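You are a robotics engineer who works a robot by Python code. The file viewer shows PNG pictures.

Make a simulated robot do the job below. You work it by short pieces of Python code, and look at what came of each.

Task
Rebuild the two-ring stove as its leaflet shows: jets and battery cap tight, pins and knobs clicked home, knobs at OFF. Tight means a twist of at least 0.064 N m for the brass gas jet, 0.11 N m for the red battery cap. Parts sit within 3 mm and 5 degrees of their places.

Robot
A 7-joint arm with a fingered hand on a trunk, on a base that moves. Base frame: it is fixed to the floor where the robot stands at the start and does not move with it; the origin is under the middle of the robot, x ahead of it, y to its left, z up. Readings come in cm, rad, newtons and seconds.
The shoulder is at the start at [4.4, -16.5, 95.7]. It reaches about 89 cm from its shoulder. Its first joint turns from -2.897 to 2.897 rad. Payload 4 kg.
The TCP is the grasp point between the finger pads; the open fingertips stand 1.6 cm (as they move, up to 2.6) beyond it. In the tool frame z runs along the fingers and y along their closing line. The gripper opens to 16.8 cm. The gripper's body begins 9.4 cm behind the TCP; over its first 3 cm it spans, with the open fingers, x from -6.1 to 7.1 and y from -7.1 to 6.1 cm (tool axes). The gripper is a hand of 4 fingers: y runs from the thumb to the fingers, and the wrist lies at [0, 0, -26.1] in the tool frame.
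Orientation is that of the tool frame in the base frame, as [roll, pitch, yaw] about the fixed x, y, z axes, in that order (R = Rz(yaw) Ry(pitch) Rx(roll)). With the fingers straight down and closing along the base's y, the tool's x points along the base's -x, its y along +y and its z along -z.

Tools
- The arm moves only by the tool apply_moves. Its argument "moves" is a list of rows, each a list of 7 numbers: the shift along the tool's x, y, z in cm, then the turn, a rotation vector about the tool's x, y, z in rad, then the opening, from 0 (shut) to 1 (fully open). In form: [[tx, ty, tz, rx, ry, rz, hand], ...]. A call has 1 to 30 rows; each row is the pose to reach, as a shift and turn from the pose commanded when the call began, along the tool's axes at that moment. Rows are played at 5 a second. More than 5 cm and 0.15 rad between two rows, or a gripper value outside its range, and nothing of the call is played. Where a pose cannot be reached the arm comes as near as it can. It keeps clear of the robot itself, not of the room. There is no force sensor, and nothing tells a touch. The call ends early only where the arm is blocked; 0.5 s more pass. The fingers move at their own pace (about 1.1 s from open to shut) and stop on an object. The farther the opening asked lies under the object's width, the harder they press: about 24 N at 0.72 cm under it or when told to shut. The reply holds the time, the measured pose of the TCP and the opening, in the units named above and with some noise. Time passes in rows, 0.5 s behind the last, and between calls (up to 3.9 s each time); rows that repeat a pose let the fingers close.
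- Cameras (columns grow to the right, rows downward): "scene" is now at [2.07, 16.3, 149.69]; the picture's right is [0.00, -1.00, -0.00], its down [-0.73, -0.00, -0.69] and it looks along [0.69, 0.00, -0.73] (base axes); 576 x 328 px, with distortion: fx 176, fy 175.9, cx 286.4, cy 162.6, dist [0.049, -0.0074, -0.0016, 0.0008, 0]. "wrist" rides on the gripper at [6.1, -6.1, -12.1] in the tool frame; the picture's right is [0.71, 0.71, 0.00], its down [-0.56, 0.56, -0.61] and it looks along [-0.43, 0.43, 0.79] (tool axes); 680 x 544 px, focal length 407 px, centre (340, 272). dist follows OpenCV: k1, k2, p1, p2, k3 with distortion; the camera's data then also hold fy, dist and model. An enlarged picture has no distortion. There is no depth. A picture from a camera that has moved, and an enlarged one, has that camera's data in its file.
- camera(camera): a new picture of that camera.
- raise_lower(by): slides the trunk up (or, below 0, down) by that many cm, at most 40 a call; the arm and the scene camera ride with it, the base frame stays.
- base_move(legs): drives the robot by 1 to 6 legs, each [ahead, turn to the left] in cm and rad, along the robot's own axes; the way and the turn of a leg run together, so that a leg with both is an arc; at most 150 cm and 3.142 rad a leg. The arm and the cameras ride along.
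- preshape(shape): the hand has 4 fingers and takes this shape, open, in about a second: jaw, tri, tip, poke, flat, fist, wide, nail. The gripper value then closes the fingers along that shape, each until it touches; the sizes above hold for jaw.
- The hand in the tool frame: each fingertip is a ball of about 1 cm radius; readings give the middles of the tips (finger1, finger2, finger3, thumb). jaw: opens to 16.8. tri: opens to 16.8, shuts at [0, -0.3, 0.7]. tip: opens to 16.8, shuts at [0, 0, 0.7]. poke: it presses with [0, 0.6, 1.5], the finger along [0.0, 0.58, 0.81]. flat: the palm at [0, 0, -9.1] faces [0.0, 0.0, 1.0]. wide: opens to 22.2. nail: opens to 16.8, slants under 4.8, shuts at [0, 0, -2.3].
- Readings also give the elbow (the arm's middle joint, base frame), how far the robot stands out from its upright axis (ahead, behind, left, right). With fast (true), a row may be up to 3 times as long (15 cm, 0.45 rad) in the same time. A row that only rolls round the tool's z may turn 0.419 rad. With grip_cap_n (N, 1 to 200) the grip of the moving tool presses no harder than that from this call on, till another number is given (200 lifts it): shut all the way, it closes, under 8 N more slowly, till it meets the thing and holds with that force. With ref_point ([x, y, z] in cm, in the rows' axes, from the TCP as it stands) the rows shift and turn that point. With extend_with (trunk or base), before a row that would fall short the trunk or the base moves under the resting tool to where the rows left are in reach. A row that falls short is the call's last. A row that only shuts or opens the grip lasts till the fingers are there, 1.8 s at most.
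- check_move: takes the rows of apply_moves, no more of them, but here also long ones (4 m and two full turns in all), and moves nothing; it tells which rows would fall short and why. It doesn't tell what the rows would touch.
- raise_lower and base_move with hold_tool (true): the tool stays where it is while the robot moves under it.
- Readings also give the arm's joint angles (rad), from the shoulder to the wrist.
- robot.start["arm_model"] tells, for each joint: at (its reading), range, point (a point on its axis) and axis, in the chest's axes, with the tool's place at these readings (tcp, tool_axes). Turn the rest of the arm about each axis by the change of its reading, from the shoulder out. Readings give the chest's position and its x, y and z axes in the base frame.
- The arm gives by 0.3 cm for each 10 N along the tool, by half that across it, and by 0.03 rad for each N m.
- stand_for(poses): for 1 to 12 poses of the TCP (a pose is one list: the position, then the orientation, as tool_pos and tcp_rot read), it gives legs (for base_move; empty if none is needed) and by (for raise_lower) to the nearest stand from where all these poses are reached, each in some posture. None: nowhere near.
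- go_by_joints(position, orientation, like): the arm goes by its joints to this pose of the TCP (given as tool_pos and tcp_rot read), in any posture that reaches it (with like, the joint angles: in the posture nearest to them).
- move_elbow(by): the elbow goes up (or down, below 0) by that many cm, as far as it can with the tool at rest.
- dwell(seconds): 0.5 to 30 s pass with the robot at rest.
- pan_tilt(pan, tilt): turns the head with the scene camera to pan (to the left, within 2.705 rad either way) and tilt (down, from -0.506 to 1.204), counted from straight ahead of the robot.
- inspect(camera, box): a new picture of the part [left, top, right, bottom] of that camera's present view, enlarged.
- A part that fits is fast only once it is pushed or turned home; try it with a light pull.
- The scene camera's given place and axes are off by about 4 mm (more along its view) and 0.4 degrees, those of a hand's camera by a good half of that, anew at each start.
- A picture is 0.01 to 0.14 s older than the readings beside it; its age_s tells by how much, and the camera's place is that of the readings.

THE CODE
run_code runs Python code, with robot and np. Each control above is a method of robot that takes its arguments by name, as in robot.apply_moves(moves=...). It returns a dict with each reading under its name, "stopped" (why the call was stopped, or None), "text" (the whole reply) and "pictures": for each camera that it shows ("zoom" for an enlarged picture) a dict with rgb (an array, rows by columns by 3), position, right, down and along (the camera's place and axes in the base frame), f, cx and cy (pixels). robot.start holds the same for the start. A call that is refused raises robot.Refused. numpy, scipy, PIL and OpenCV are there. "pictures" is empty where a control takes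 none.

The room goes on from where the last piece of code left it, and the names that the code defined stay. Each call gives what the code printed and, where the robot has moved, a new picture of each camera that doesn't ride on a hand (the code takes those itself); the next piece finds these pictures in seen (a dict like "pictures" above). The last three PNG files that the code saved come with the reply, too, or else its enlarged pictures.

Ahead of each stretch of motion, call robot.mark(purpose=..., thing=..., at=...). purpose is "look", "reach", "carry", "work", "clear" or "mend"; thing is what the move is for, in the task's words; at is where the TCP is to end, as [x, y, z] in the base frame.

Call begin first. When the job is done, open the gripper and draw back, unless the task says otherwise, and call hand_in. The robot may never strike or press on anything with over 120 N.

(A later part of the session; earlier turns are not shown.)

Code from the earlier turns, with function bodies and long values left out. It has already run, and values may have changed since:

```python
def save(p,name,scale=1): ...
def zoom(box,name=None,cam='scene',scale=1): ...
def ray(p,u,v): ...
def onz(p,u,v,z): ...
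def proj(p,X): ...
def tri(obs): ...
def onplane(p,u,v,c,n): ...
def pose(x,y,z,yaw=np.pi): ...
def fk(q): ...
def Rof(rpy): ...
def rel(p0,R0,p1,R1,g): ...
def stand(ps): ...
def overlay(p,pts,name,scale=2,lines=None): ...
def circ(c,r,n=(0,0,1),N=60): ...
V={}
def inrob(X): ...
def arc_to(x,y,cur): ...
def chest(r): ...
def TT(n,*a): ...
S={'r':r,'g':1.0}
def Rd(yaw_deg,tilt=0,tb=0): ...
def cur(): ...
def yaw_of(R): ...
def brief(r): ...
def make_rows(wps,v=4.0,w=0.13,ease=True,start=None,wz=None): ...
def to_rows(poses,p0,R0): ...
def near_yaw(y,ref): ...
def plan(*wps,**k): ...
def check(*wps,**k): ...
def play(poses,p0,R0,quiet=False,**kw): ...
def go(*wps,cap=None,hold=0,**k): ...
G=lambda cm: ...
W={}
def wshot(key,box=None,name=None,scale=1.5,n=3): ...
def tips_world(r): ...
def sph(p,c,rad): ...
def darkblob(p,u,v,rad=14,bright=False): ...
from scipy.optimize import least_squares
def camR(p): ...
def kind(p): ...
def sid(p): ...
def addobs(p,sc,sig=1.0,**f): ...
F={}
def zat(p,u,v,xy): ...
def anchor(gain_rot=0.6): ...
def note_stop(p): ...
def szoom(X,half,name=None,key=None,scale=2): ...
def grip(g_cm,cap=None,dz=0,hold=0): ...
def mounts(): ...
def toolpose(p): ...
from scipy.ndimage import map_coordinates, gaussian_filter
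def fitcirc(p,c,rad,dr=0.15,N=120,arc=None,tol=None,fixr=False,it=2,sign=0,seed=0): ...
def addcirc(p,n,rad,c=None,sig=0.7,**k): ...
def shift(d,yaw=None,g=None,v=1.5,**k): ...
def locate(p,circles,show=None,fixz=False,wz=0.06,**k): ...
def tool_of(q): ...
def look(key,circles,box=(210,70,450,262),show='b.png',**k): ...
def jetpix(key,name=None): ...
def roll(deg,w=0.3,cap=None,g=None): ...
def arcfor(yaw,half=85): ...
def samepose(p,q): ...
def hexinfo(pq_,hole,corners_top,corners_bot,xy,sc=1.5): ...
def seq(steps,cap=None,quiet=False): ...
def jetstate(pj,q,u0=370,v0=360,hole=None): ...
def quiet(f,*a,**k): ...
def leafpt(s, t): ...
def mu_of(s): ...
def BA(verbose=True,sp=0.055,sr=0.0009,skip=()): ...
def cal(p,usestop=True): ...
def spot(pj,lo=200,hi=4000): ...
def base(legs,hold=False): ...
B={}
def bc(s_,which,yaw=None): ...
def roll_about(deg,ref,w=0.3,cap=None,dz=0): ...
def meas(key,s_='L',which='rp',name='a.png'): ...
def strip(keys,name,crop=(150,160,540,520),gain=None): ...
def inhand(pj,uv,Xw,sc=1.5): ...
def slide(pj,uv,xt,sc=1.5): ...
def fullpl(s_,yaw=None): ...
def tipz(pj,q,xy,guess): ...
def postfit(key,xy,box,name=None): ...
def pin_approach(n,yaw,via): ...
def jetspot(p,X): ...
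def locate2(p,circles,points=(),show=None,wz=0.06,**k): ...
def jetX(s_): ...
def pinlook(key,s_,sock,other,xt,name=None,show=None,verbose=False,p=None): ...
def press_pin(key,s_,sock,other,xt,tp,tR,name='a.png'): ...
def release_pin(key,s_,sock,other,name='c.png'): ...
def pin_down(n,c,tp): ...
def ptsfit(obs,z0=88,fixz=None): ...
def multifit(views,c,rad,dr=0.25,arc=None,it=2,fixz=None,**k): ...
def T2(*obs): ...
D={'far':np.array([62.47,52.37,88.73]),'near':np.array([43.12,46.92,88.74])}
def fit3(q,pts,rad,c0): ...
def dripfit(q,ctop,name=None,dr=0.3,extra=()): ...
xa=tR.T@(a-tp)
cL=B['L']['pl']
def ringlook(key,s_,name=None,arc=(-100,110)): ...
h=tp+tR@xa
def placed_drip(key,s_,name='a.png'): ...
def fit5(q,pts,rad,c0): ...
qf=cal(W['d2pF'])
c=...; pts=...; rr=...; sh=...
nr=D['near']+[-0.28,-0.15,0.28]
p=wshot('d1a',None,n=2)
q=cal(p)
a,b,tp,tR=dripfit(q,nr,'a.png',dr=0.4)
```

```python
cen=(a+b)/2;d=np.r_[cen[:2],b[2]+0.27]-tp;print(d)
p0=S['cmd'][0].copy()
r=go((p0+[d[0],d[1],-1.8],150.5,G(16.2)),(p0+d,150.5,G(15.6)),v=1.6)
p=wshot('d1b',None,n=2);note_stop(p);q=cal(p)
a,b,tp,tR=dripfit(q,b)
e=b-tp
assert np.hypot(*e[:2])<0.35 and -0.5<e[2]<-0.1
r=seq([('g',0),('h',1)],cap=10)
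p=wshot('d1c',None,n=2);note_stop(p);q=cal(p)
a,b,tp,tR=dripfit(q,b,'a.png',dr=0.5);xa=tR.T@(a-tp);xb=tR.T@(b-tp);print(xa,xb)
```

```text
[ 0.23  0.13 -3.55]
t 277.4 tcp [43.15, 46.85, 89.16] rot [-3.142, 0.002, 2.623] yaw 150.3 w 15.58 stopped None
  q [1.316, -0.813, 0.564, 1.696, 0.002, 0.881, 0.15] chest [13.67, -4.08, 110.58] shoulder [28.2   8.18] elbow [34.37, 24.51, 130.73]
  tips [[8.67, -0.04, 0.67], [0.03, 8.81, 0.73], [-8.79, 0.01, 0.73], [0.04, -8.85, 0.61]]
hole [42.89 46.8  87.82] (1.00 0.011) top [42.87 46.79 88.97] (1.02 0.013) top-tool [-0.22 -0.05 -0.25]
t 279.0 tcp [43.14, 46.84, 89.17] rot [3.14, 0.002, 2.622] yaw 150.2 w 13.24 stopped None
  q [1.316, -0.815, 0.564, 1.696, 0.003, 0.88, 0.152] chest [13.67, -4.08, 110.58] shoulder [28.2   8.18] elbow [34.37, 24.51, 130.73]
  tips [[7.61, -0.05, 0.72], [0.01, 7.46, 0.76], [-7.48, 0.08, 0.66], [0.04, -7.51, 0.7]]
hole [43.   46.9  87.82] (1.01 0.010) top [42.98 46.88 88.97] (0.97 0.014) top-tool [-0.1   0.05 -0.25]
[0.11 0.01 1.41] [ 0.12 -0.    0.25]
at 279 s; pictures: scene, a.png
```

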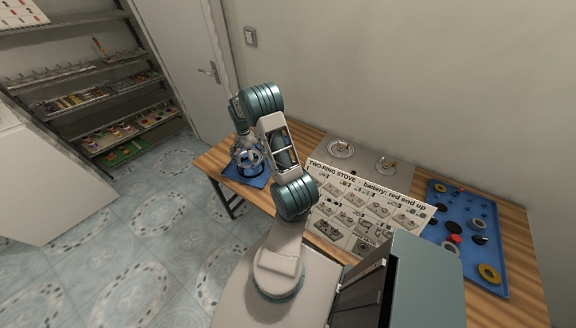

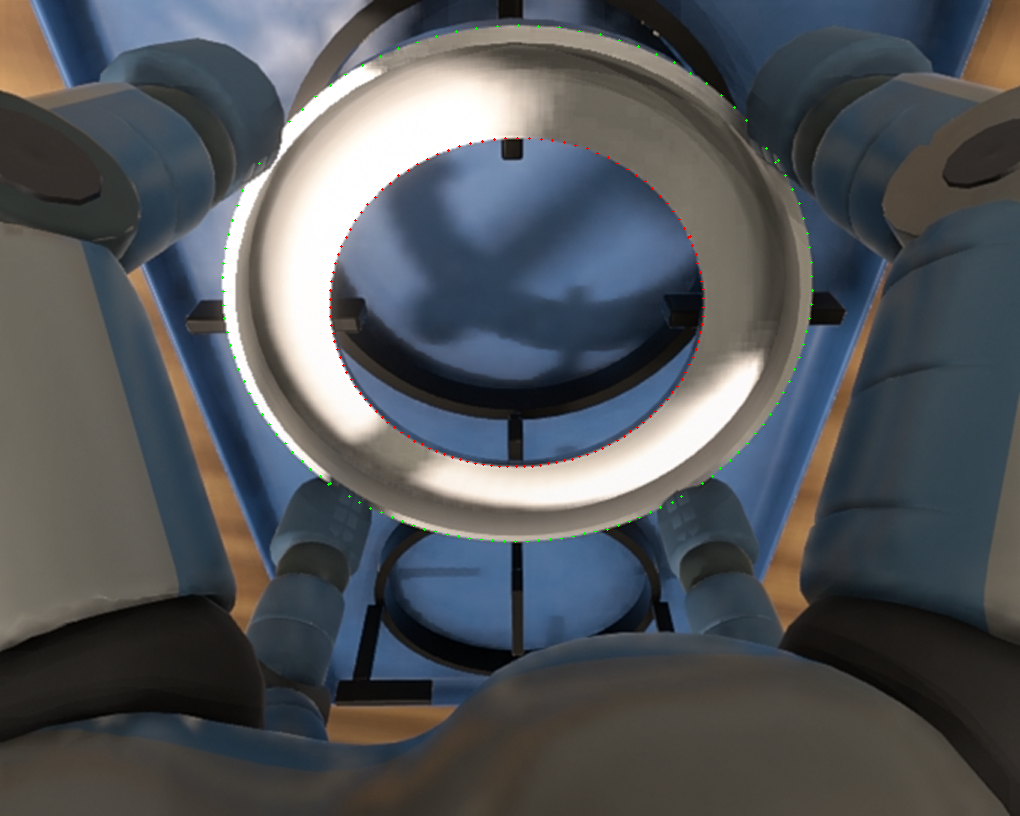

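```python
robot.mark(purpose='carry',thing='drip ring',at=[78.89,-10.77,90.55])
cR=B['R']['pl'];tg=np.r_[(cR-Rd(139)@xa)[:2],96.0];p0=S['cmd'][0].copy()
r=go((p0+[0,0,1.5],150.5,0),(p0+[1.0,-0.3,5],150.5,0),([53,43,97.8],149,0),([68,29,99],145,0),([77,8,99],141,0),(tg+[0,1.8,1.6],139,0),(tg,139,0),v=3.8,cap=10)
p=wshot('d1e',None,n=2);note_stop(p);q=cal(p);tp,tR=tool_of(q)
a,b,tp,tR=dripfit(q,tp+tR@xb,'a.png',extra=[circ(cR,4.588),circ(B['R']['h'],1.1),[jetX('R')]]);print(tR.T@(a-tp),tR.T@(b-tp))
def ringlook(key,s_,name=None):
    p=wshot(key,(215,90,480,302),n=2);note_stop(p)
    q=quiet(locate2,p,[(B[s_]['h'],1.5 if s_=='L' else 1.1,dict(fixr=True,dr=0.2,arc=(100,270)))],[(jetX(s_),jetspot(p,jetX(s_)))])
    tp,tR=tool_of(q);h=tp+tR@xa;print('tool',tp,'act-cmd',tp-S['cmd'][0],'hole-plate',(h-B[s_]['pl']).round(3))
    if name: overlay(q,[circ(B[s_]['pl'],4.588),circ(h,4.71),[jetX(s_)],circ(B[s_]['h'],1.5 if s_=='L' else 1.1)],name,1.5)
    return q,tp,tR,h
q,tp,tR,h=ringlook('d1f','R','b.png')
```

```text
t 283.9 tcp [78.83, -10.88, 95.92] rot [-3.14, -0.001, 2.429] yaw 139.2 w 13.23 stopped None
  q [2.019, -0.164, 0.853, 0.946, 0.0, 1.342, -1.005] chest [13.67, -4.08, 110.6] shoulder [28.64 -3.24] elbow [50.47, -6.57, 125.1]
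  tips [[7.61, -0.05, 0.72], [0.01, 7.46, 0.76], [-7.48, 0.08, 0.66], [-0.04, -7.39, 0.78]]
hole [ 78.75 -10.72  94.54] (0.99 0.013) top [ 78.73 -10.72  95.66] (0.90 0.015) top-tool [-0.07  0.1  -0.28]
[0.1  0.04 1.4 ] [0.12 0.03 0.28]
tool [ 78.83 -10.8   96.01] act-cmd [-0.14  0.05  0.01] hole-plate [-0.14  0.05  5.5 ]
at 284 s; pictures: scene, a.png, b.png
```

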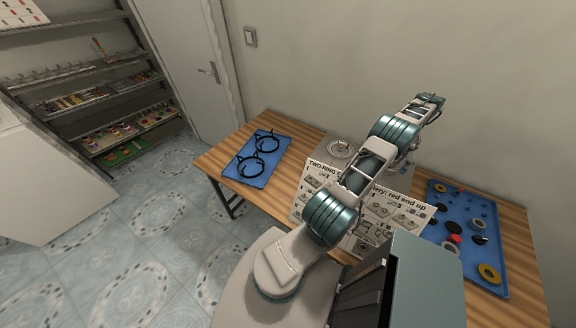

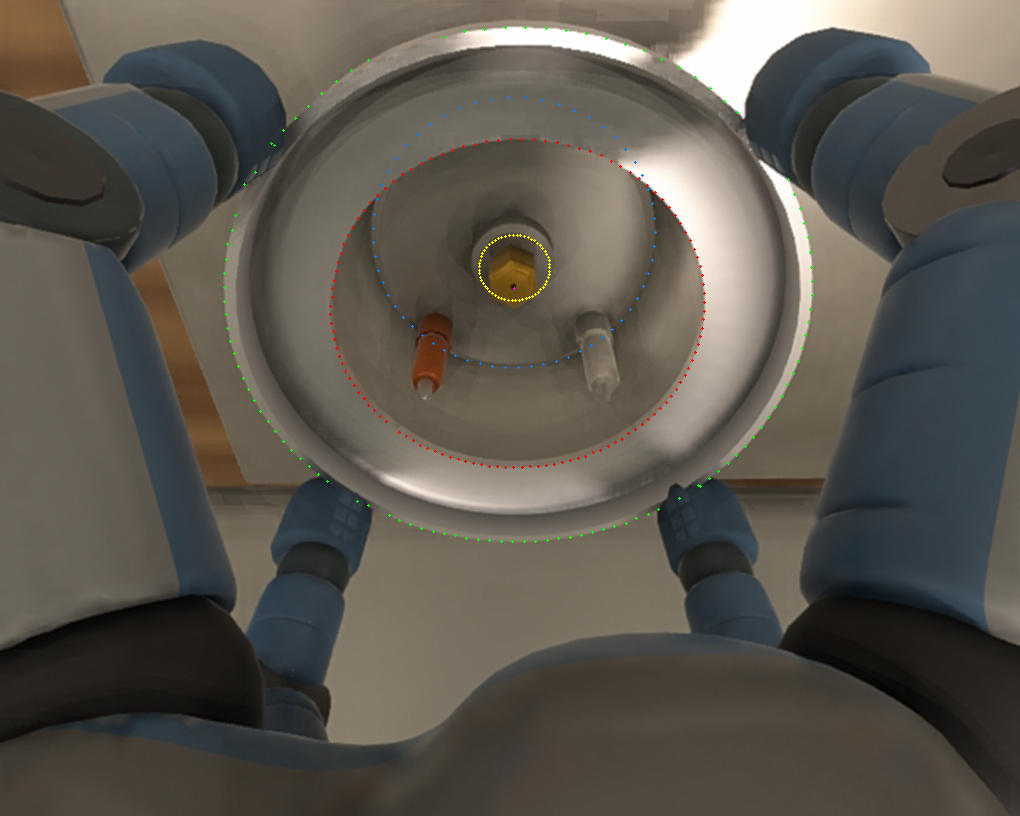

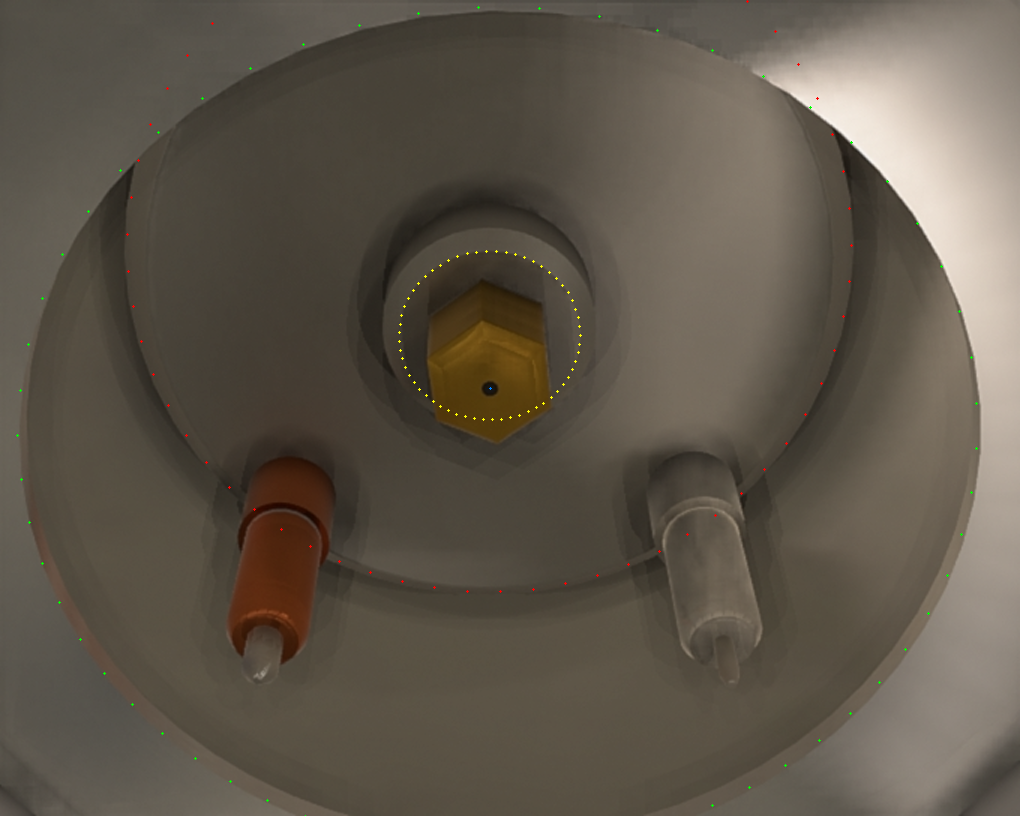

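```python
xa=tR.T@(a-tool_of(cal(W['d1e']))[0]);xb=tR.T@(b-tool_of(cal(W['d1e']))[0])
h=tp+tR@xa;d=cR+[0.08,0.02,0]-h;print(d)
r=seq([('d',[d[0],d[1],-0.8],0.8),('d',[0,0,d[2]+0.8+0.9],0.9)],cap=10)
q,tp,tR,h=ringlook('d1g','R','a.png')
```

```text
[ 0.2  -0.05 -5.5 ]
t 285.8 tcp [79.13, -10.82, 91.45] rot [-3.14, -0.001, 2.429] yaw 139.2 w 13.24 stopped None
  q [2.016, -0.161, 0.908, 1.009, 0.003, 1.227, -1.009] chest [13.67, -4.09, 110.6] shoulder [28.66 -3.2 ] elbow [51.19, -6.78, 123.8]
  tips [[7.61, -0.05, 0.72], [0.01, 7.46, 0.76], [-7.35, -0.05, 0.66], [-0.04, -7.39, 0.78]]
tool [ 79.03 -10.88  91.53] act-cmd [-0.13  0.01  0.13] hole-plate [ 0.09 -0.02  1.02]
at 286 s; pictures: scene, a.png
```

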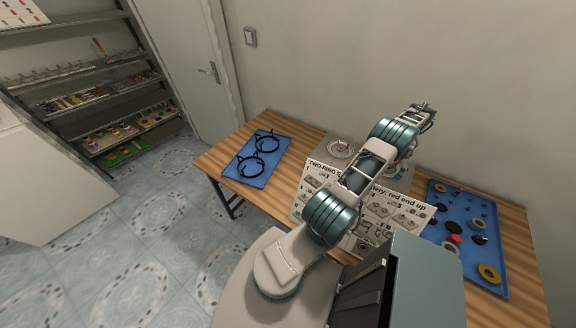

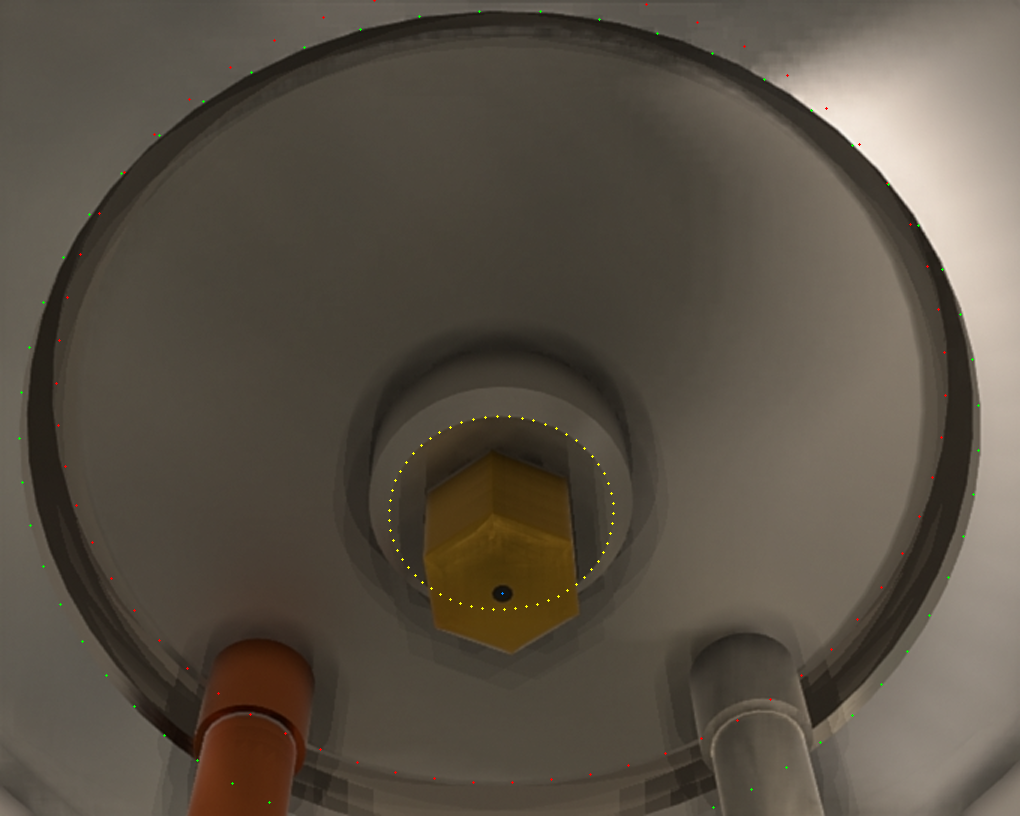

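```python
r=seq([('d',[-0.08,0.02,-0.3],0.4),('d',[0,0,-0.6],0.35)],cap=10)
q,tp,tR,h=ringlook('d1h','R','a.png')
```

```text
t 286.9 tcp [79.11, -10.8, 90.58] rot [-3.14, -0.001, 2.429] yaw 139.2 w 13.24 stopped None
  q [2.014, -0.161, 0.918, 1.019, 0.003, 1.206, -1.009] chest [13.68, -4.09, 110.6] shoulder [28.68 -3.17] elbow [51.52, -6.27, 123.72]
  tips [[7.61, -0.05, 0.72], [0.01, 7.46, 0.76], [-7.35, -0.05, 0.66], [-0.04, -7.39, 0.78]]
tool [ 79.05 -10.83  90.65] act-cmd [-0.04  0.05  0.15] hole-plate [0.1  0.04 0.14]
at 287 s; pictures: scene, a.png
```

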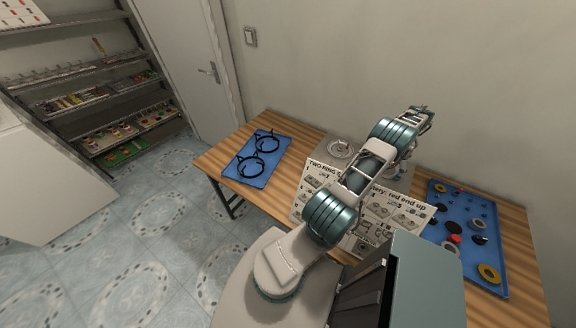

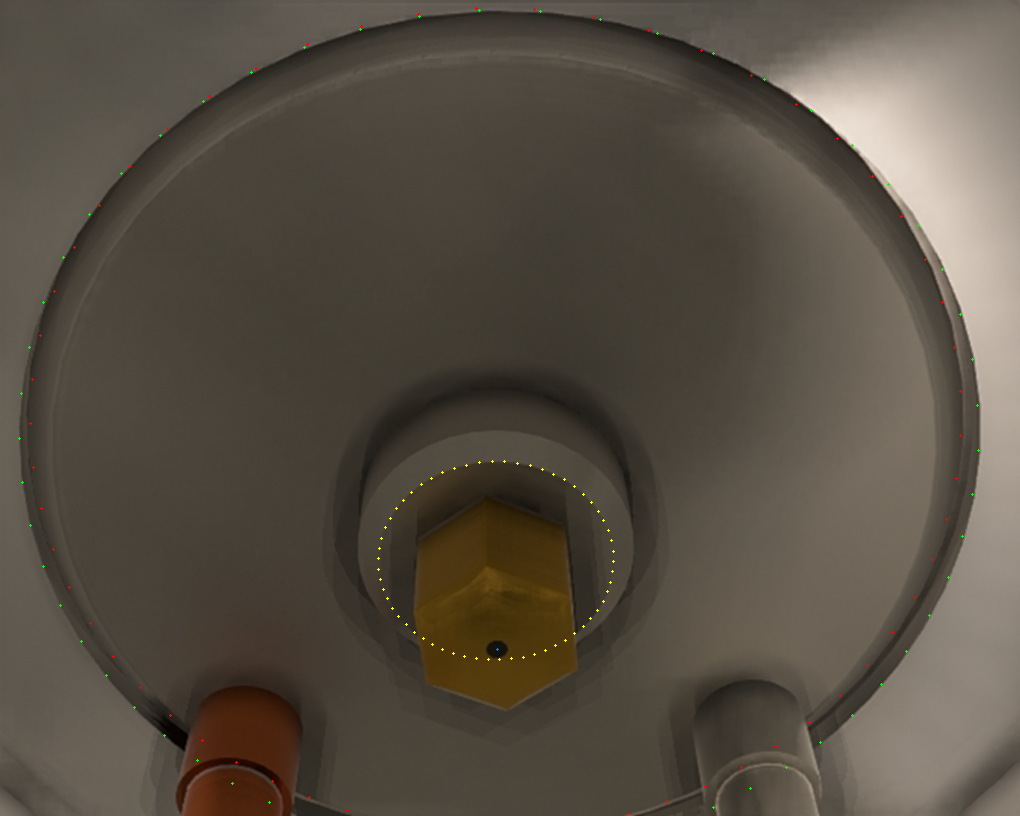

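```python
r=seq([('d',[-0.14,-0.03,-0.1]),('h',1)],cap=10,quiet=True)
robot.mark(purpose='clear',thing='drip ring',at=[78.9,-10.8,96.5])
r=seq([('g',15.6),('d',[0,0,6.1],2.0)],cap=10)
a,b=placed_drip('d1p','R')
qf=cal(W['d1pF'])
for cc,rad in((a,4.71),(b,6.82)):
    c,rr,sh,pts=fitcirc(qf,cc,rad,dr=0.15,fixr=True,N=240);print(fit5(qf,pts,rad,c))
```

```text
t 289.8 tcp [78.78, -11.01, 96.52] rot [-3.14, 0.001, 2.429] yaw 139.2 w 15.8 stopped None
  q [1.995, -0.129, 0.845, 0.941, 0.005, 1.358, -1.021] chest [13.66, -4.09, 110.59] shoulder [28.75 -2.87] elbow [50.46, -6.35, 125.28]
  tips [[8.82, -0.03, 0.7], [-0.02, 8.78, 0.69], [-8.76, 0.03, 0.73], [0.0, -8.83, 0.69]]
hole [ 78.83 -10.75  89.18] (0.85 0.019) top [ 78.81 -10.75  90.31] (0.88 0.016) top-tool [ 0.05  0.27 -6.31]
hole-plate [-0.06  0.01  0.07] top-plate [-0.08  0.01  1.2 ]
(array([ 78.84, -10.77,  89.14]), array([-0.28,  0.58]), np.float64(0.01811659741000225))
(array([ 78.81, -10.76,  90.25]), array([-0.43,  0.3 ]), np.float64(0.013968430543225354))
at 290 s; pictures: scene, b.png, a.png
```

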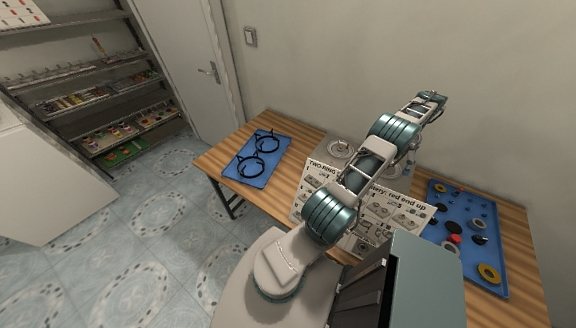

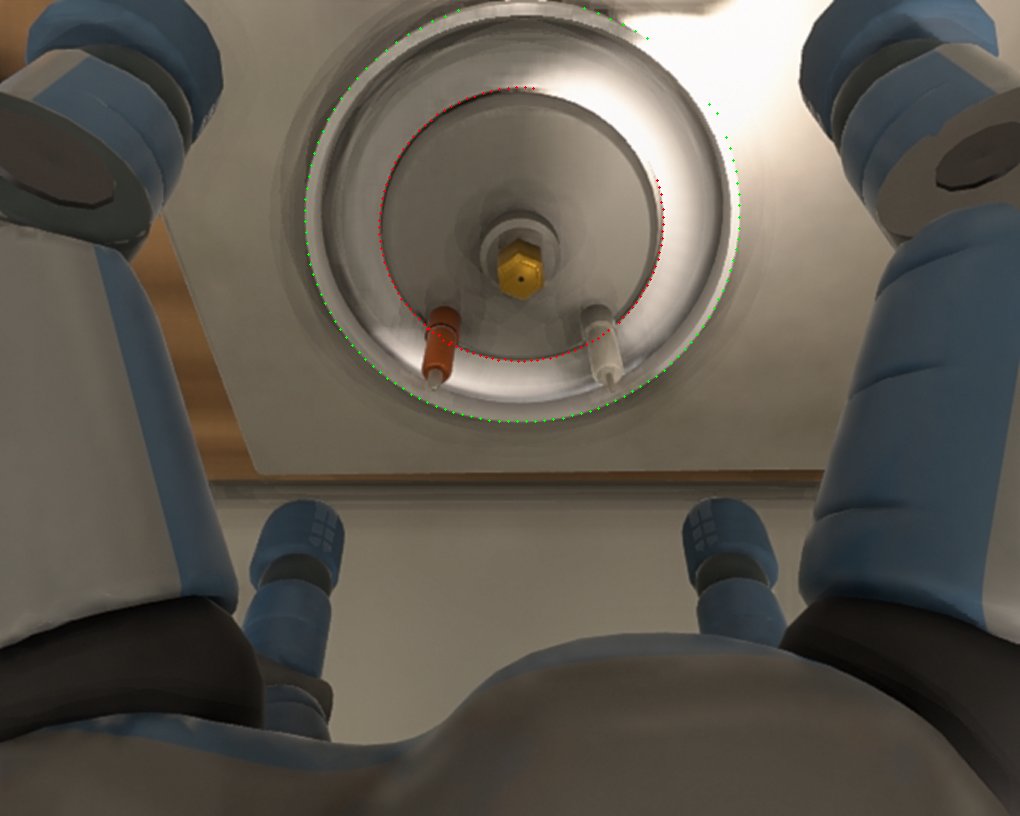

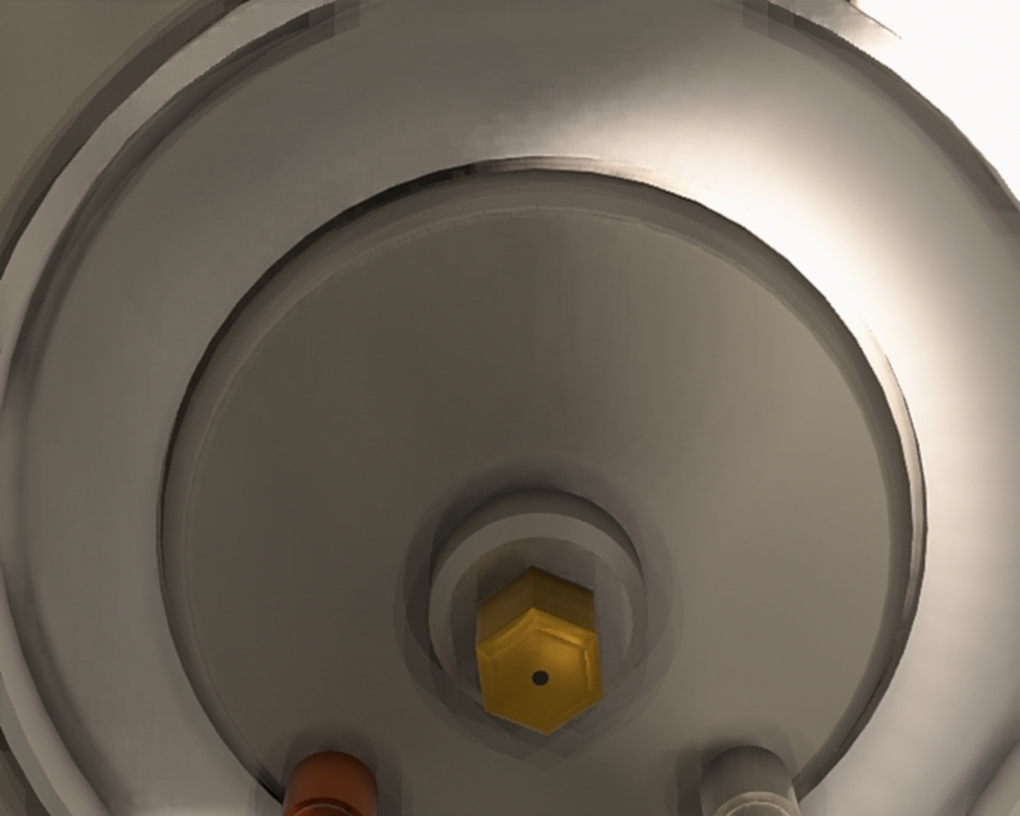

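```python
r=S['r'];qj=np.array(r['joint angles']);C=np.array(r['chest position']);CA=np.array(r['chest axes']).T
print((fk(qj)[2]@CA.T+C).round(1))
for j in robot.start['arm_model']['joints'] if 'joints' in robot.start['arm_model'] else robot.start['arm_model']: print(j)
szoom([68,-44,83],34,'a.png','tray_S2',scale=2)
p=zoom([250,110,450,224],'b.png',scale=2)
```

```text
[[ 12.8   1.9  94.6]
 [ 28.8  -2.9 102.6]
 [ 28.8  -2.9 110.6]
 [ 50.5  -6.4 125.3]
 [ 71.6  -9.8 124.3]
 [ 78.9 -11.  122.7]
 [ 78.8 -11.  115.7]]
at
range
point
axis
slides
tcp
tool_axes
at 290 s; pictures: a.png, b.png
```

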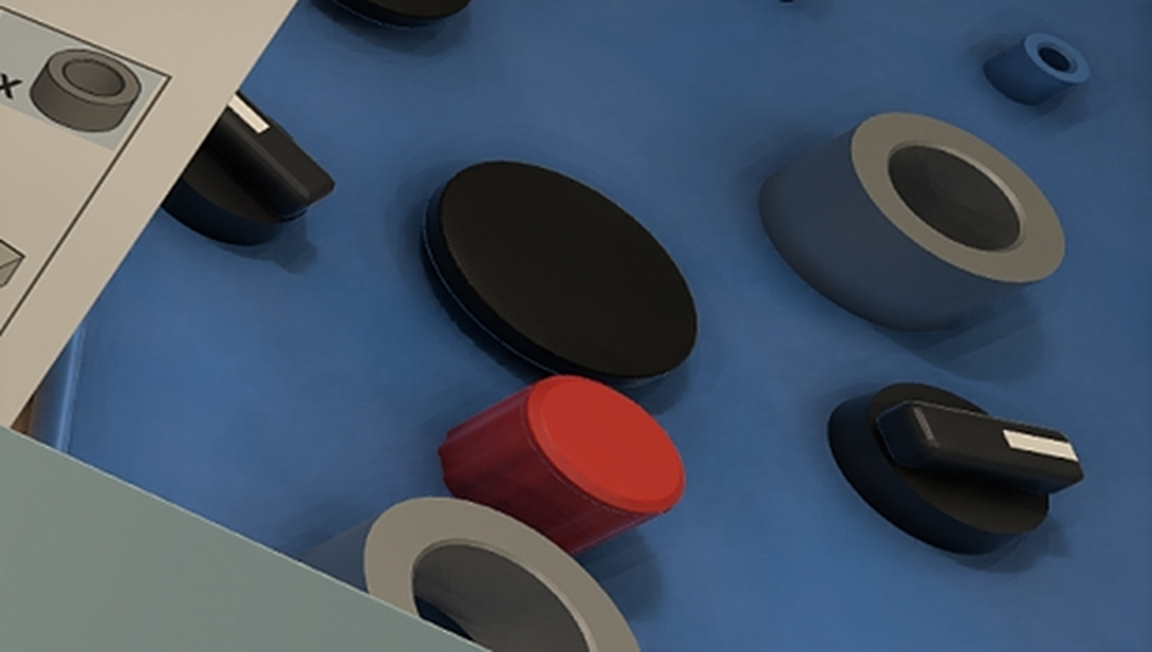

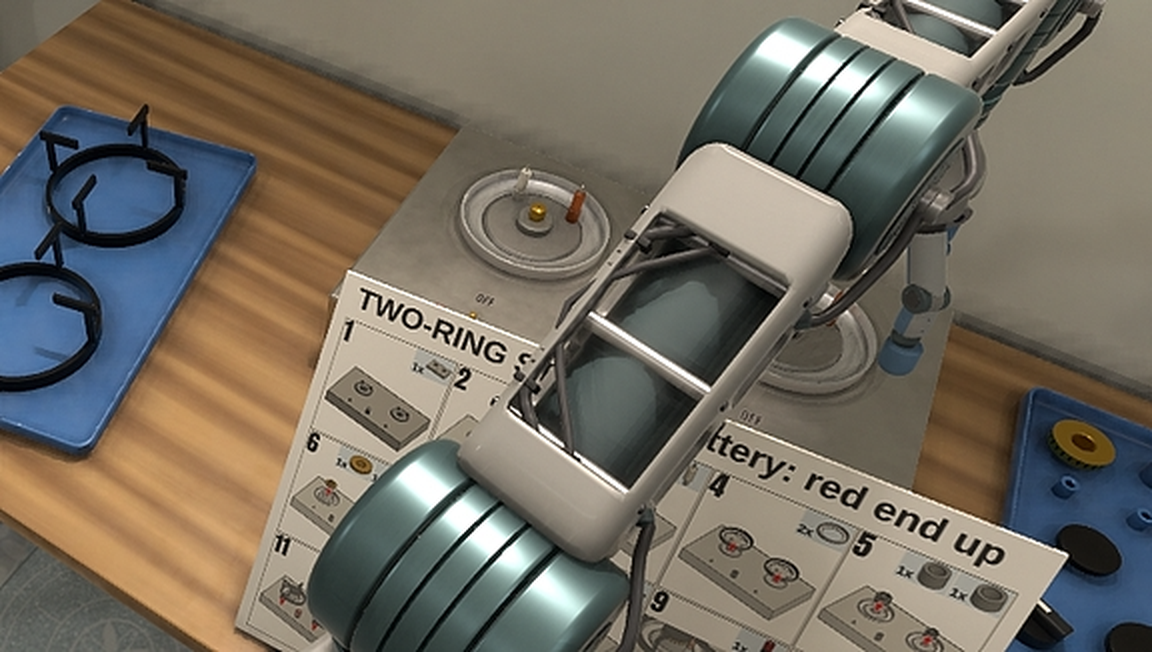

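```python
save(V['D_mid'],'a.png',2);save(V['D_near'],'b.png',2);save(V['D_far'],'c.png',2)
def radprof(p,c,r0,r1,arc=(0,360)):
    q=cal(p);im=gaussian_filter(p['rgb'].astype(float),(0.6,0.6,0));t=np.radians(np.linspace(*arc,120));rs=np.arange(r0,r1,0.02)
    X=np.array(c)+np.stack([np.outer(np.cos(t),rs),np.outer(np.sin(t),rs),np.zeros((len(t),len(rs)))],-1);uv=proj(q,X.reshape(-1,3))
    val=np.stack([map_coordinates(im[...,ch],[uv[:,1],uv[:,0]],order=1,mode='nearest') for ch in range(3)],-1).reshape(len(t),len(rs),3)
    g=np.linalg.norm(np.gradient(val,axis=1),axis=2).mean(0)
    pk=[j for j in range(1,len(rs)-1) if g[j]>=g[j-1] and g[j]>g[j+1] and g[j]>0.3*g.max()]
    return [(round(rs[j],2),round(g[j],1)) for j in pk]
for n,k in [('bodyS','D_mid'),('bodyS','tray_S2'),('bodyL','D_near'),('ringL','D_near'),('ringS','D_far'),('capS','D_mid'),('capL','D_mid'),('red','D_near')]:
    print(n,k,radprof(V[k],F[n],0.5,4.5))
```

```text
bodyS D_mid [(np.float64(1.32), np.float64(8.3)), (np.float64(1.42), np.float64(9.6)), (np.float64(2.18), np.float64(8.7))]
bodyS tray_S2 [(np.float64(1.26), np.float64(7.3)), (np.float64(1.42), np.float64(8.4)), (np.float64(2.14), np.float64(6.8)), (np.float64(2.24), np.float64(7.1))]
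bodyL D_near [(np.float64(1.78), np.float64(19.1)), (np.float64(2.8), np.float64(20.8))]
ringL D_near [(np.float64(1.28), np.float64(11.1)), (np.float64(1.38), np.float64(10.8)), (np.float64(2.94), np.float64(14.9))]
ringS D_far [(np.float64(0.84), np.float64(6.0)), (np.float64(0.98), np.float64(7.1)), (np.float64(2.34), np.float64(9.2))]
capS D_mid [(np.float64(2.16), np.float64(6.6))]
capL D_mid [(np.float64(2.82), np.float64(9.3))]
red D_near [(np.float64(1.58), np.float64(11.1))]
at 290 s; pictures: a.png, b.png, c.png
```

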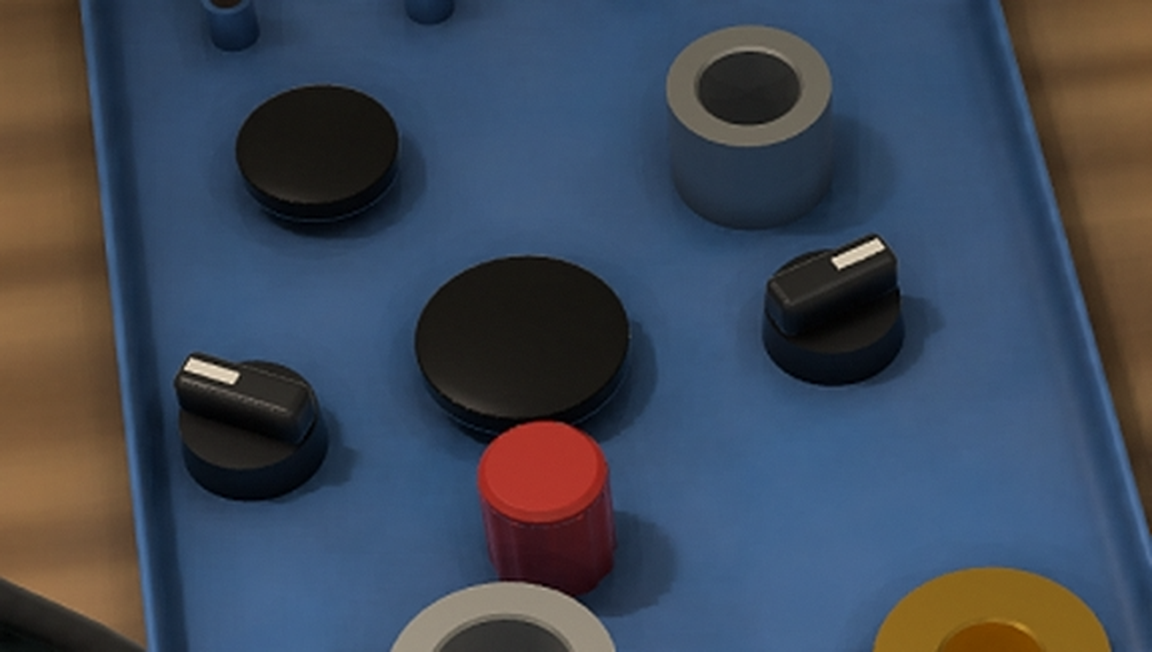

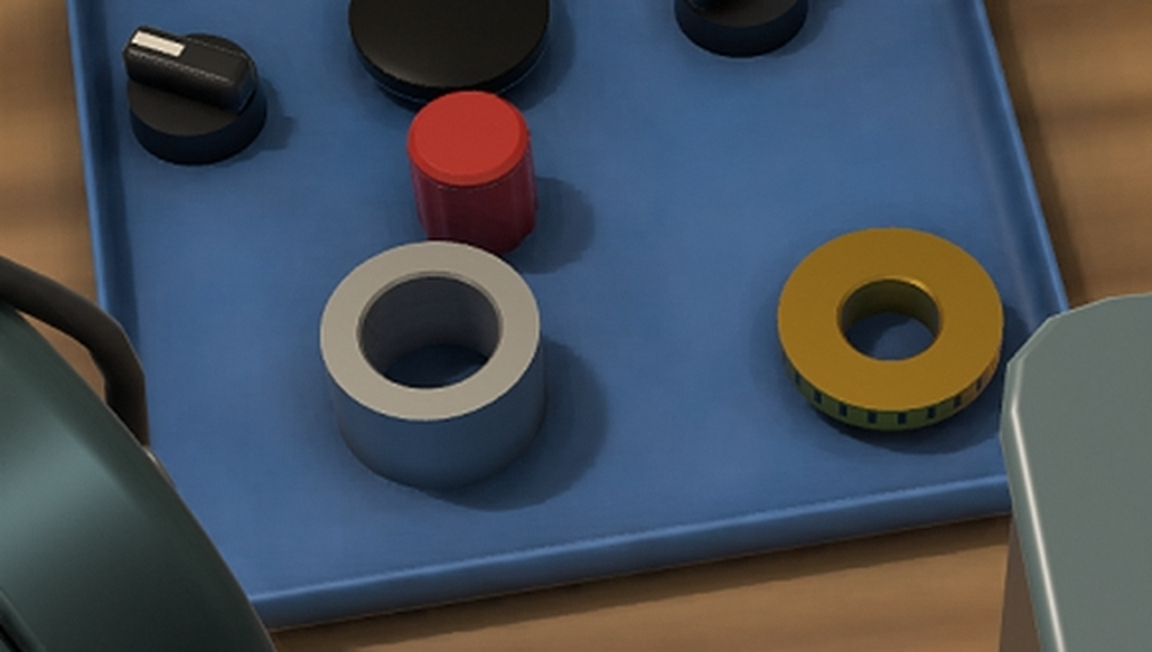

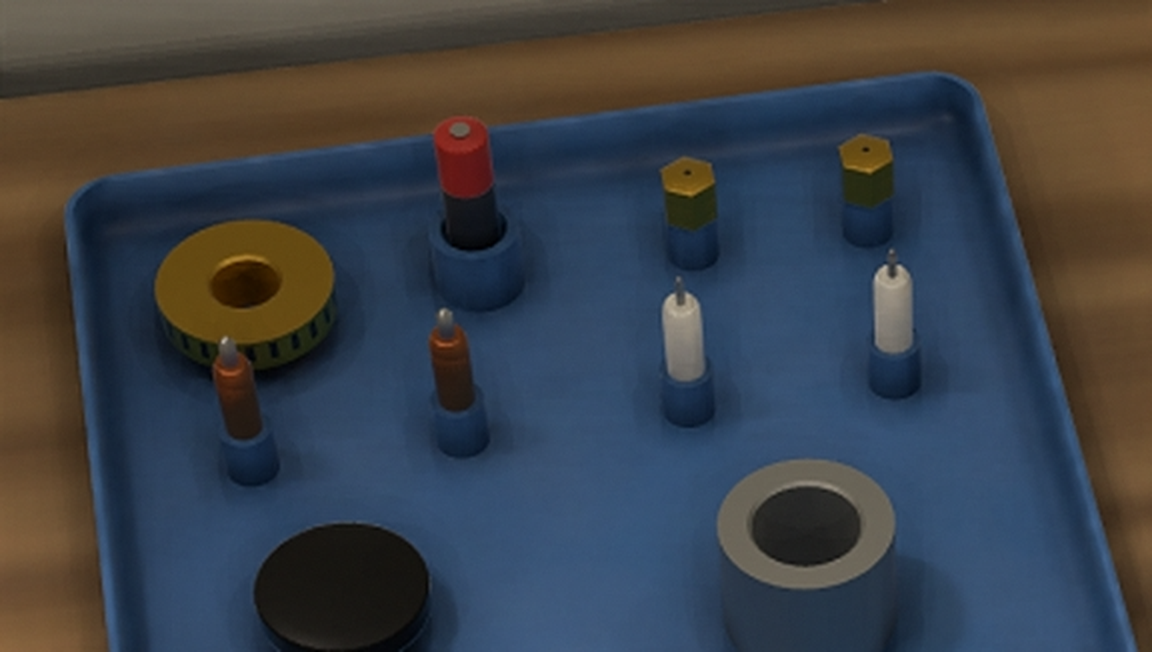

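```python
robot.mark(purpose='reach',thing='burner body',at=[77.6,-49.6,83.7])
r=go(([78.3,-12.5,98.3],146,G(10)),([77.5,-15,98.5],153,G(7.2)))
l=arc_to(15.95,-25.0,chest(S['r']));print(l,np.degrees(chest(S['r'])[2]+l[1]))
r=base([l])
bs=F['bodyS']
check(([78,-46,96],150,G(7.2)),([bs[0],bs[1],88.5],150,G(7.2)),([bs[0],bs[1],83.7],150,G(7.2)))
check(([78,-20,98],150,G(7.2)),([77.13,12.15,98],184,G(7.2)),([77.13,12.15,92],184,G(7.2)))
```

```text
t 290.9 tcp [77.36, -14.99, 98.49] rot [-3.14, 0.0, 2.674] yaw 153.2 w 9.5 stopped None
  q [2.063, -0.136, 0.798, 0.956, 0.0, 1.388, -1.323] chest [13.68, -4.07, 110.6] shoulder [28.41 -3.92] elbow [49.5, -8.64, 125.97]
  tips [[5.7, 0.0, 0.64], [0.01, 5.82, 0.67], [-5.99, 0.03, 0.76], [0.02, -5.47, 0.69]]
[-21.055389251307112, -0.054968446810669036] 94.61518989901073
t 292.5 tcp [78.9, -39.65, 98.58] rot [3.141, -0.001, 2.618] yaw 150.0 w 7.22 stopped None
  q [2.065, -0.136, 0.798, 0.956, -0.003, 1.388, -1.319] chest [16.0, -25.41, 110.53] shoulder [ 30.71 -26.09] elbow [51.19, -31.75, 126.17]
  tips [[4.66, -0.05, 0.7], [0.04, 4.59, 0.75], [-4.54, 0.0, 0.7], [-0.02, -4.5, 0.72]]
  base [16.0, -25.41, 1.652] heading 94.6
7 every row is in reach
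fingertips at the last pose, as now bent (base frame): [[73.6, -47.3, 82.9], [79.9, -45.6, 82.9], [81.5, -51.9, 82.9], [75.3, -53.5, 82.9]]
17 every row is in reach
fingertips at the last pose, as now bent (base frame): [[72.6, 11.9, 91.2], [76.9, 16.8, 91.2], [81.8, 12.5, 91.2], [77.5, 7.7, 91.2]]
at 292 s; pictures: scene
```

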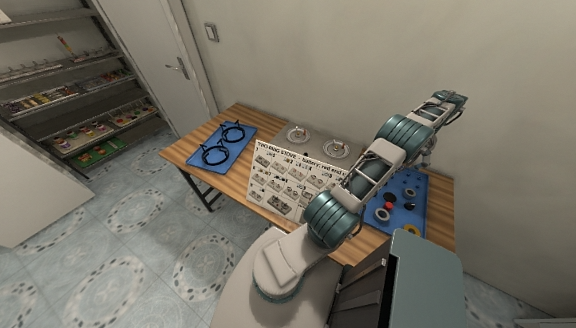

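```python
def roundlook(key,X,rad,box=(230,110,450,286),name=None,dr=0.35,arc=None,p=None,extra=(),sign=0):
    if p is None: p=wshot(key,box,n=2);note_stop(p)
    q=cal(p);c,rr,sh,pts=fitcirc(q,X,rad,dr=dr,arc=arc,fixr=True,N=160,sign=sign);a,e=fit3(q,pts,rad,c);tp,tR=tool_of(q)
    print('at given z',c.round(2),'r %.3f share %.2f'%(rr,sh),'| free z',a.round(2),'rms %.3f'%e,'| minus tool',(c-tp).round(2),(a-tp).round(2))
    if name: overlay(q,[pts]+list(extra),name,1.5)
    return c,a,tp,tR
r=go(([78.0,-46.5,95.5],150,G(7.2)),([bs[0],bs[1]+0.1,88.3],150,G(7.2)))
c,a,tp,tR=roundlook('bSa',bs,2.2,name='a.png')
```

```text
t 293.9 tcp [77.63, -49.31, 88.57] rot [-3.141, -0.001, 2.618] yaw 150.0 w 7.21 stopped None
  q [2.138, -0.047, 1.023, 0.902, 0.002, 1.218, -1.487] chest [15.98, -25.26, 110.54] shoulder [ 30.16 -27.04] elbow [52.1, -37.6, 121.04]
  tips [[4.47, 0.04, 0.68], [0.04, 4.59, 0.75], [-4.54, 0.0, 0.7], [-0.02, -4.5, 0.72]]
at given z [ 77.67 -49.62  84.  ] r 2.211 share 1.00 | free z [ 77.63 -49.63  84.09] rms 0.003 | minus tool [ 0.11 -0.26 -4.53] [ 0.07 -0.27 -4.44]
at 294 s; pictures: scene, a.png
```

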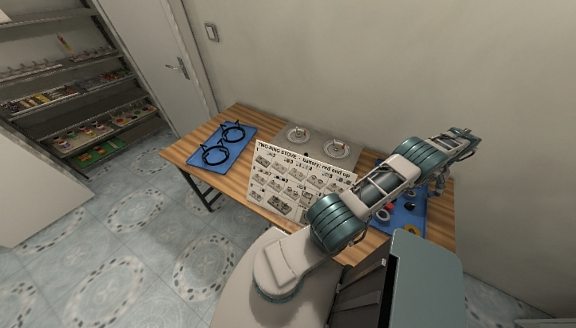

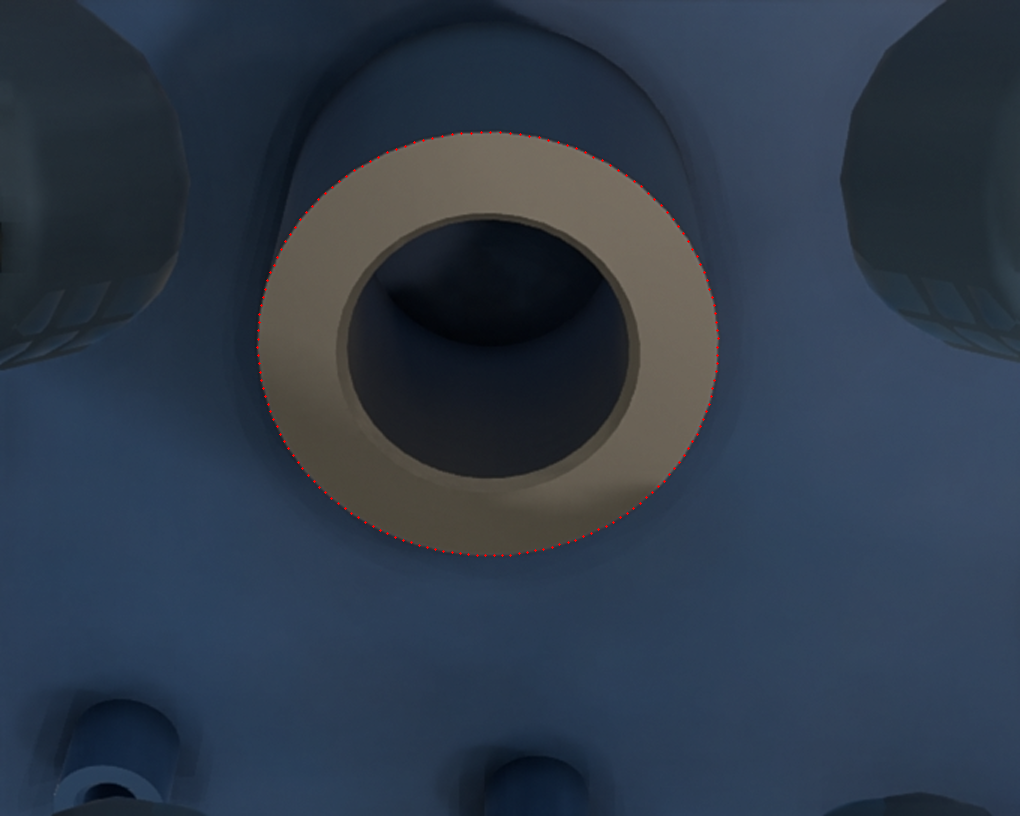

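```python
def down_to(a,tp,dz,g=None,gain=0.9):
    d=np.r_[(a-tp)[:2]*gain,a[2]+dz-tp[2]];p0=S['cmd'][0].copy();g=S['g'] if g is None else G(g)
    return go((p0+[d[0],d[1],d[2]*0.45],S['yaw'],g),(p0+d,S['yaw'],g),v=1.7)
down_to(a,tp,-0.3)
c,a,tp,tR=roundlook('bSb',a,2.2,box=(220,150,460,342))
assert np.hypot(*(a-tp)[:2])<0.35
r=seq([('g',0),('h',1)],cap=12)
c,a,tp,tR=roundlook('bSc',a,2.2,box=(220,150,460,342),name='a.png');xa=tR.T@(a-tp);print(xa)
```

```text
t 295.0 tcp [77.51, -49.56, 83.61] rot [-3.14, -0.003, 2.616] yaw 149.9 w 7.21 stopped None
  q [2.131, -0.033, 1.112, 0.909, 0.002, 1.121, -1.494] chest [15.99, -25.27, 110.54] shoulder [ 30.22 -26.94] elbow [52.9, -37.71, 118.95]
  tips [[4.47, 0.04, 0.68], [0.04, 4.59, 0.75], [-4.54, 0.0, 0.7], [-0.02, -4.5, 0.72]]
at given z [ 77.54 -49.58  84.09] r 2.197 share 1.00 | free z [ 77.55 -49.57  84.07] rms 0.003 | minus tool [0.06 0.03 0.45] [0.07 0.04 0.44]
t 296.8 tcp [77.5, -49.54, 83.62] rot [-3.14, -0.001, 2.616] yaw 149.9 w 3.9 stopped None
  q [2.131, -0.033, 1.11, 0.911, 0.002, 1.119, -1.494] chest [15.99, -25.26, 110.53] shoulder [ 30.22 -26.93] elbow [52.96, -37.7, 118.81]
  tips [[2.79, -0.06, 0.6], [-0.01, 2.92, 0.68], [-2.89, -0.05, 0.66], [0.05, -2.86, 0.63]]
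at given z [ 77.55 -49.54  84.07] r 2.198 share 0.94 | free z [ 77.56 -49.54  84.06] rms 0.006 | minus tool [0.09 0.05 0.43] [0.09 0.05 0.42]
[-0.06  0.09 -0.42]
at 297 s; pictures: scene, a.png
```

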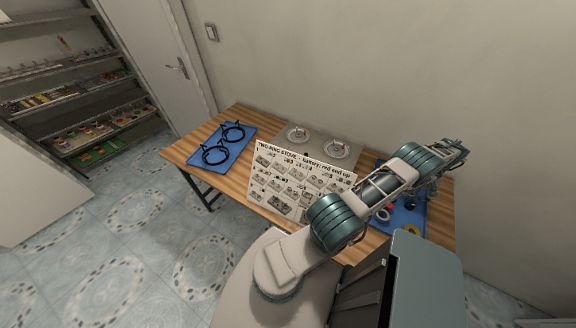

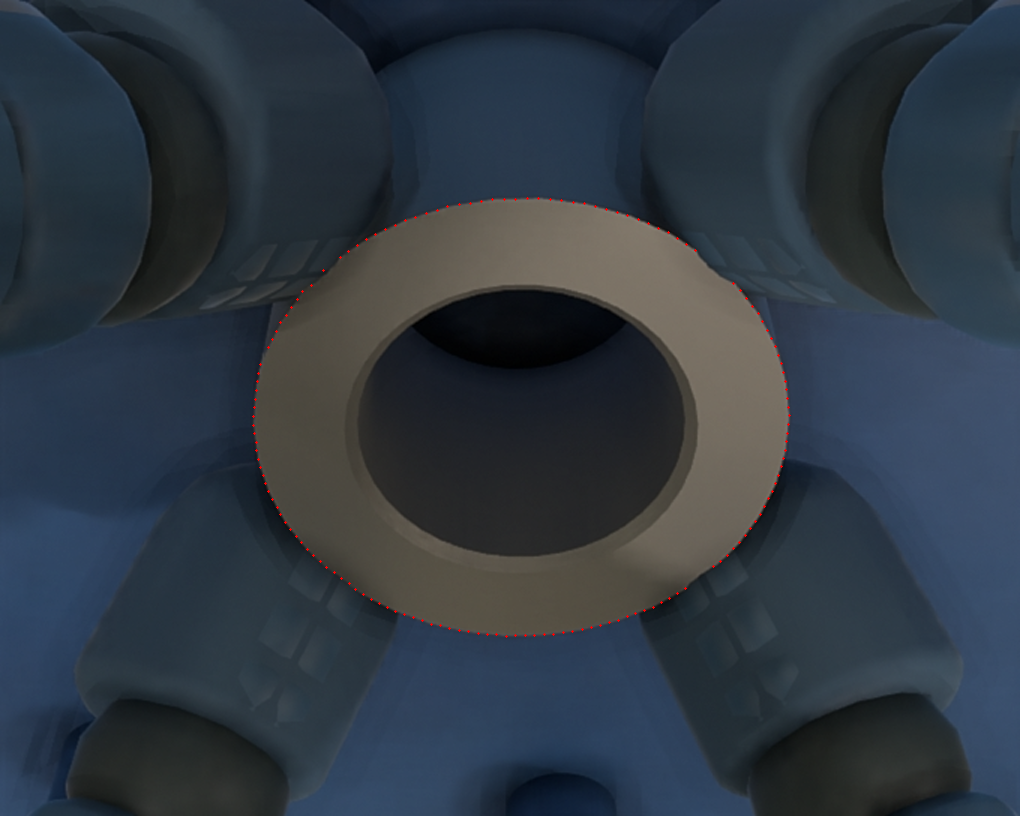

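```python
for key,s_ in(('d2p','L'),('d1p','R')):
    p=W[key];q=quiet(locate2,p,[(B[s_]['h'],1.5 if s_=='L' else 1.1,dict(fixr=True,dr=0.2,arc=(90,280)))],[(jetX(s_),jetspot(p,jetX(s_)))])
    for z in(89.35,89.45):
        c,rr,sh,pts=fitcirc(q,np.r_[B[s_]['h'][:2],z],4.3,dr=0.12,N=200);print(s_,z,(c-B[s_]['h'])[:2].round(3),round(rr,3),sh)
robot.mark(purpose='carry',thing='burner body',at=[78.89,-10.77,92.1])
p0=S['cmd'][0].copy();tg=np.r_[(B['R']['h']-Rd(184.5)@xa)[:2],95.7]
r=go((p0+[0,0,2.0],150,0),(p0+[0.2,1.5,8],153,0),([78.3,-36,97.8],163,0),([78.8,-17,99],182,0),(tg+[0,-0.6,2.0],184.5,0),(tg,184.5,0),v=3.8,cap=12)
p=wshot('bSd',(190,0,500,300),'a.png',n=2);note_stop(p)
```

```text
L 89.35 [ 0.   -0.03] 4.305 0.8
L 89.45 [-0.04 -0.03] 4.283 0.785
R 89.35 [ 0.03 -0.02] 4.306 0.735
R 89.45 [-0.01 -0.02] 4.283 0.735
t 300.1 tcp [78.79, -10.69, 95.57] rot [3.138, 0.0, -3.063] yaw 184.5 w 3.94 stopped None
  q [1.82, -0.405, 0.723, 1.189, -0.005, 1.23, -1.407] chest [16.0, -25.26, 110.54] shoulder [ 31.87 -22.06] elbow [51.24, -17.39, 127.95]
  tips [[2.65, -0.06, 0.59], [-0.01, 2.92, 0.68], [-2.89, -0.05, 0.66], [0.01, -2.76, 0.54]]
at 300 s; pictures: scene, a.png
```

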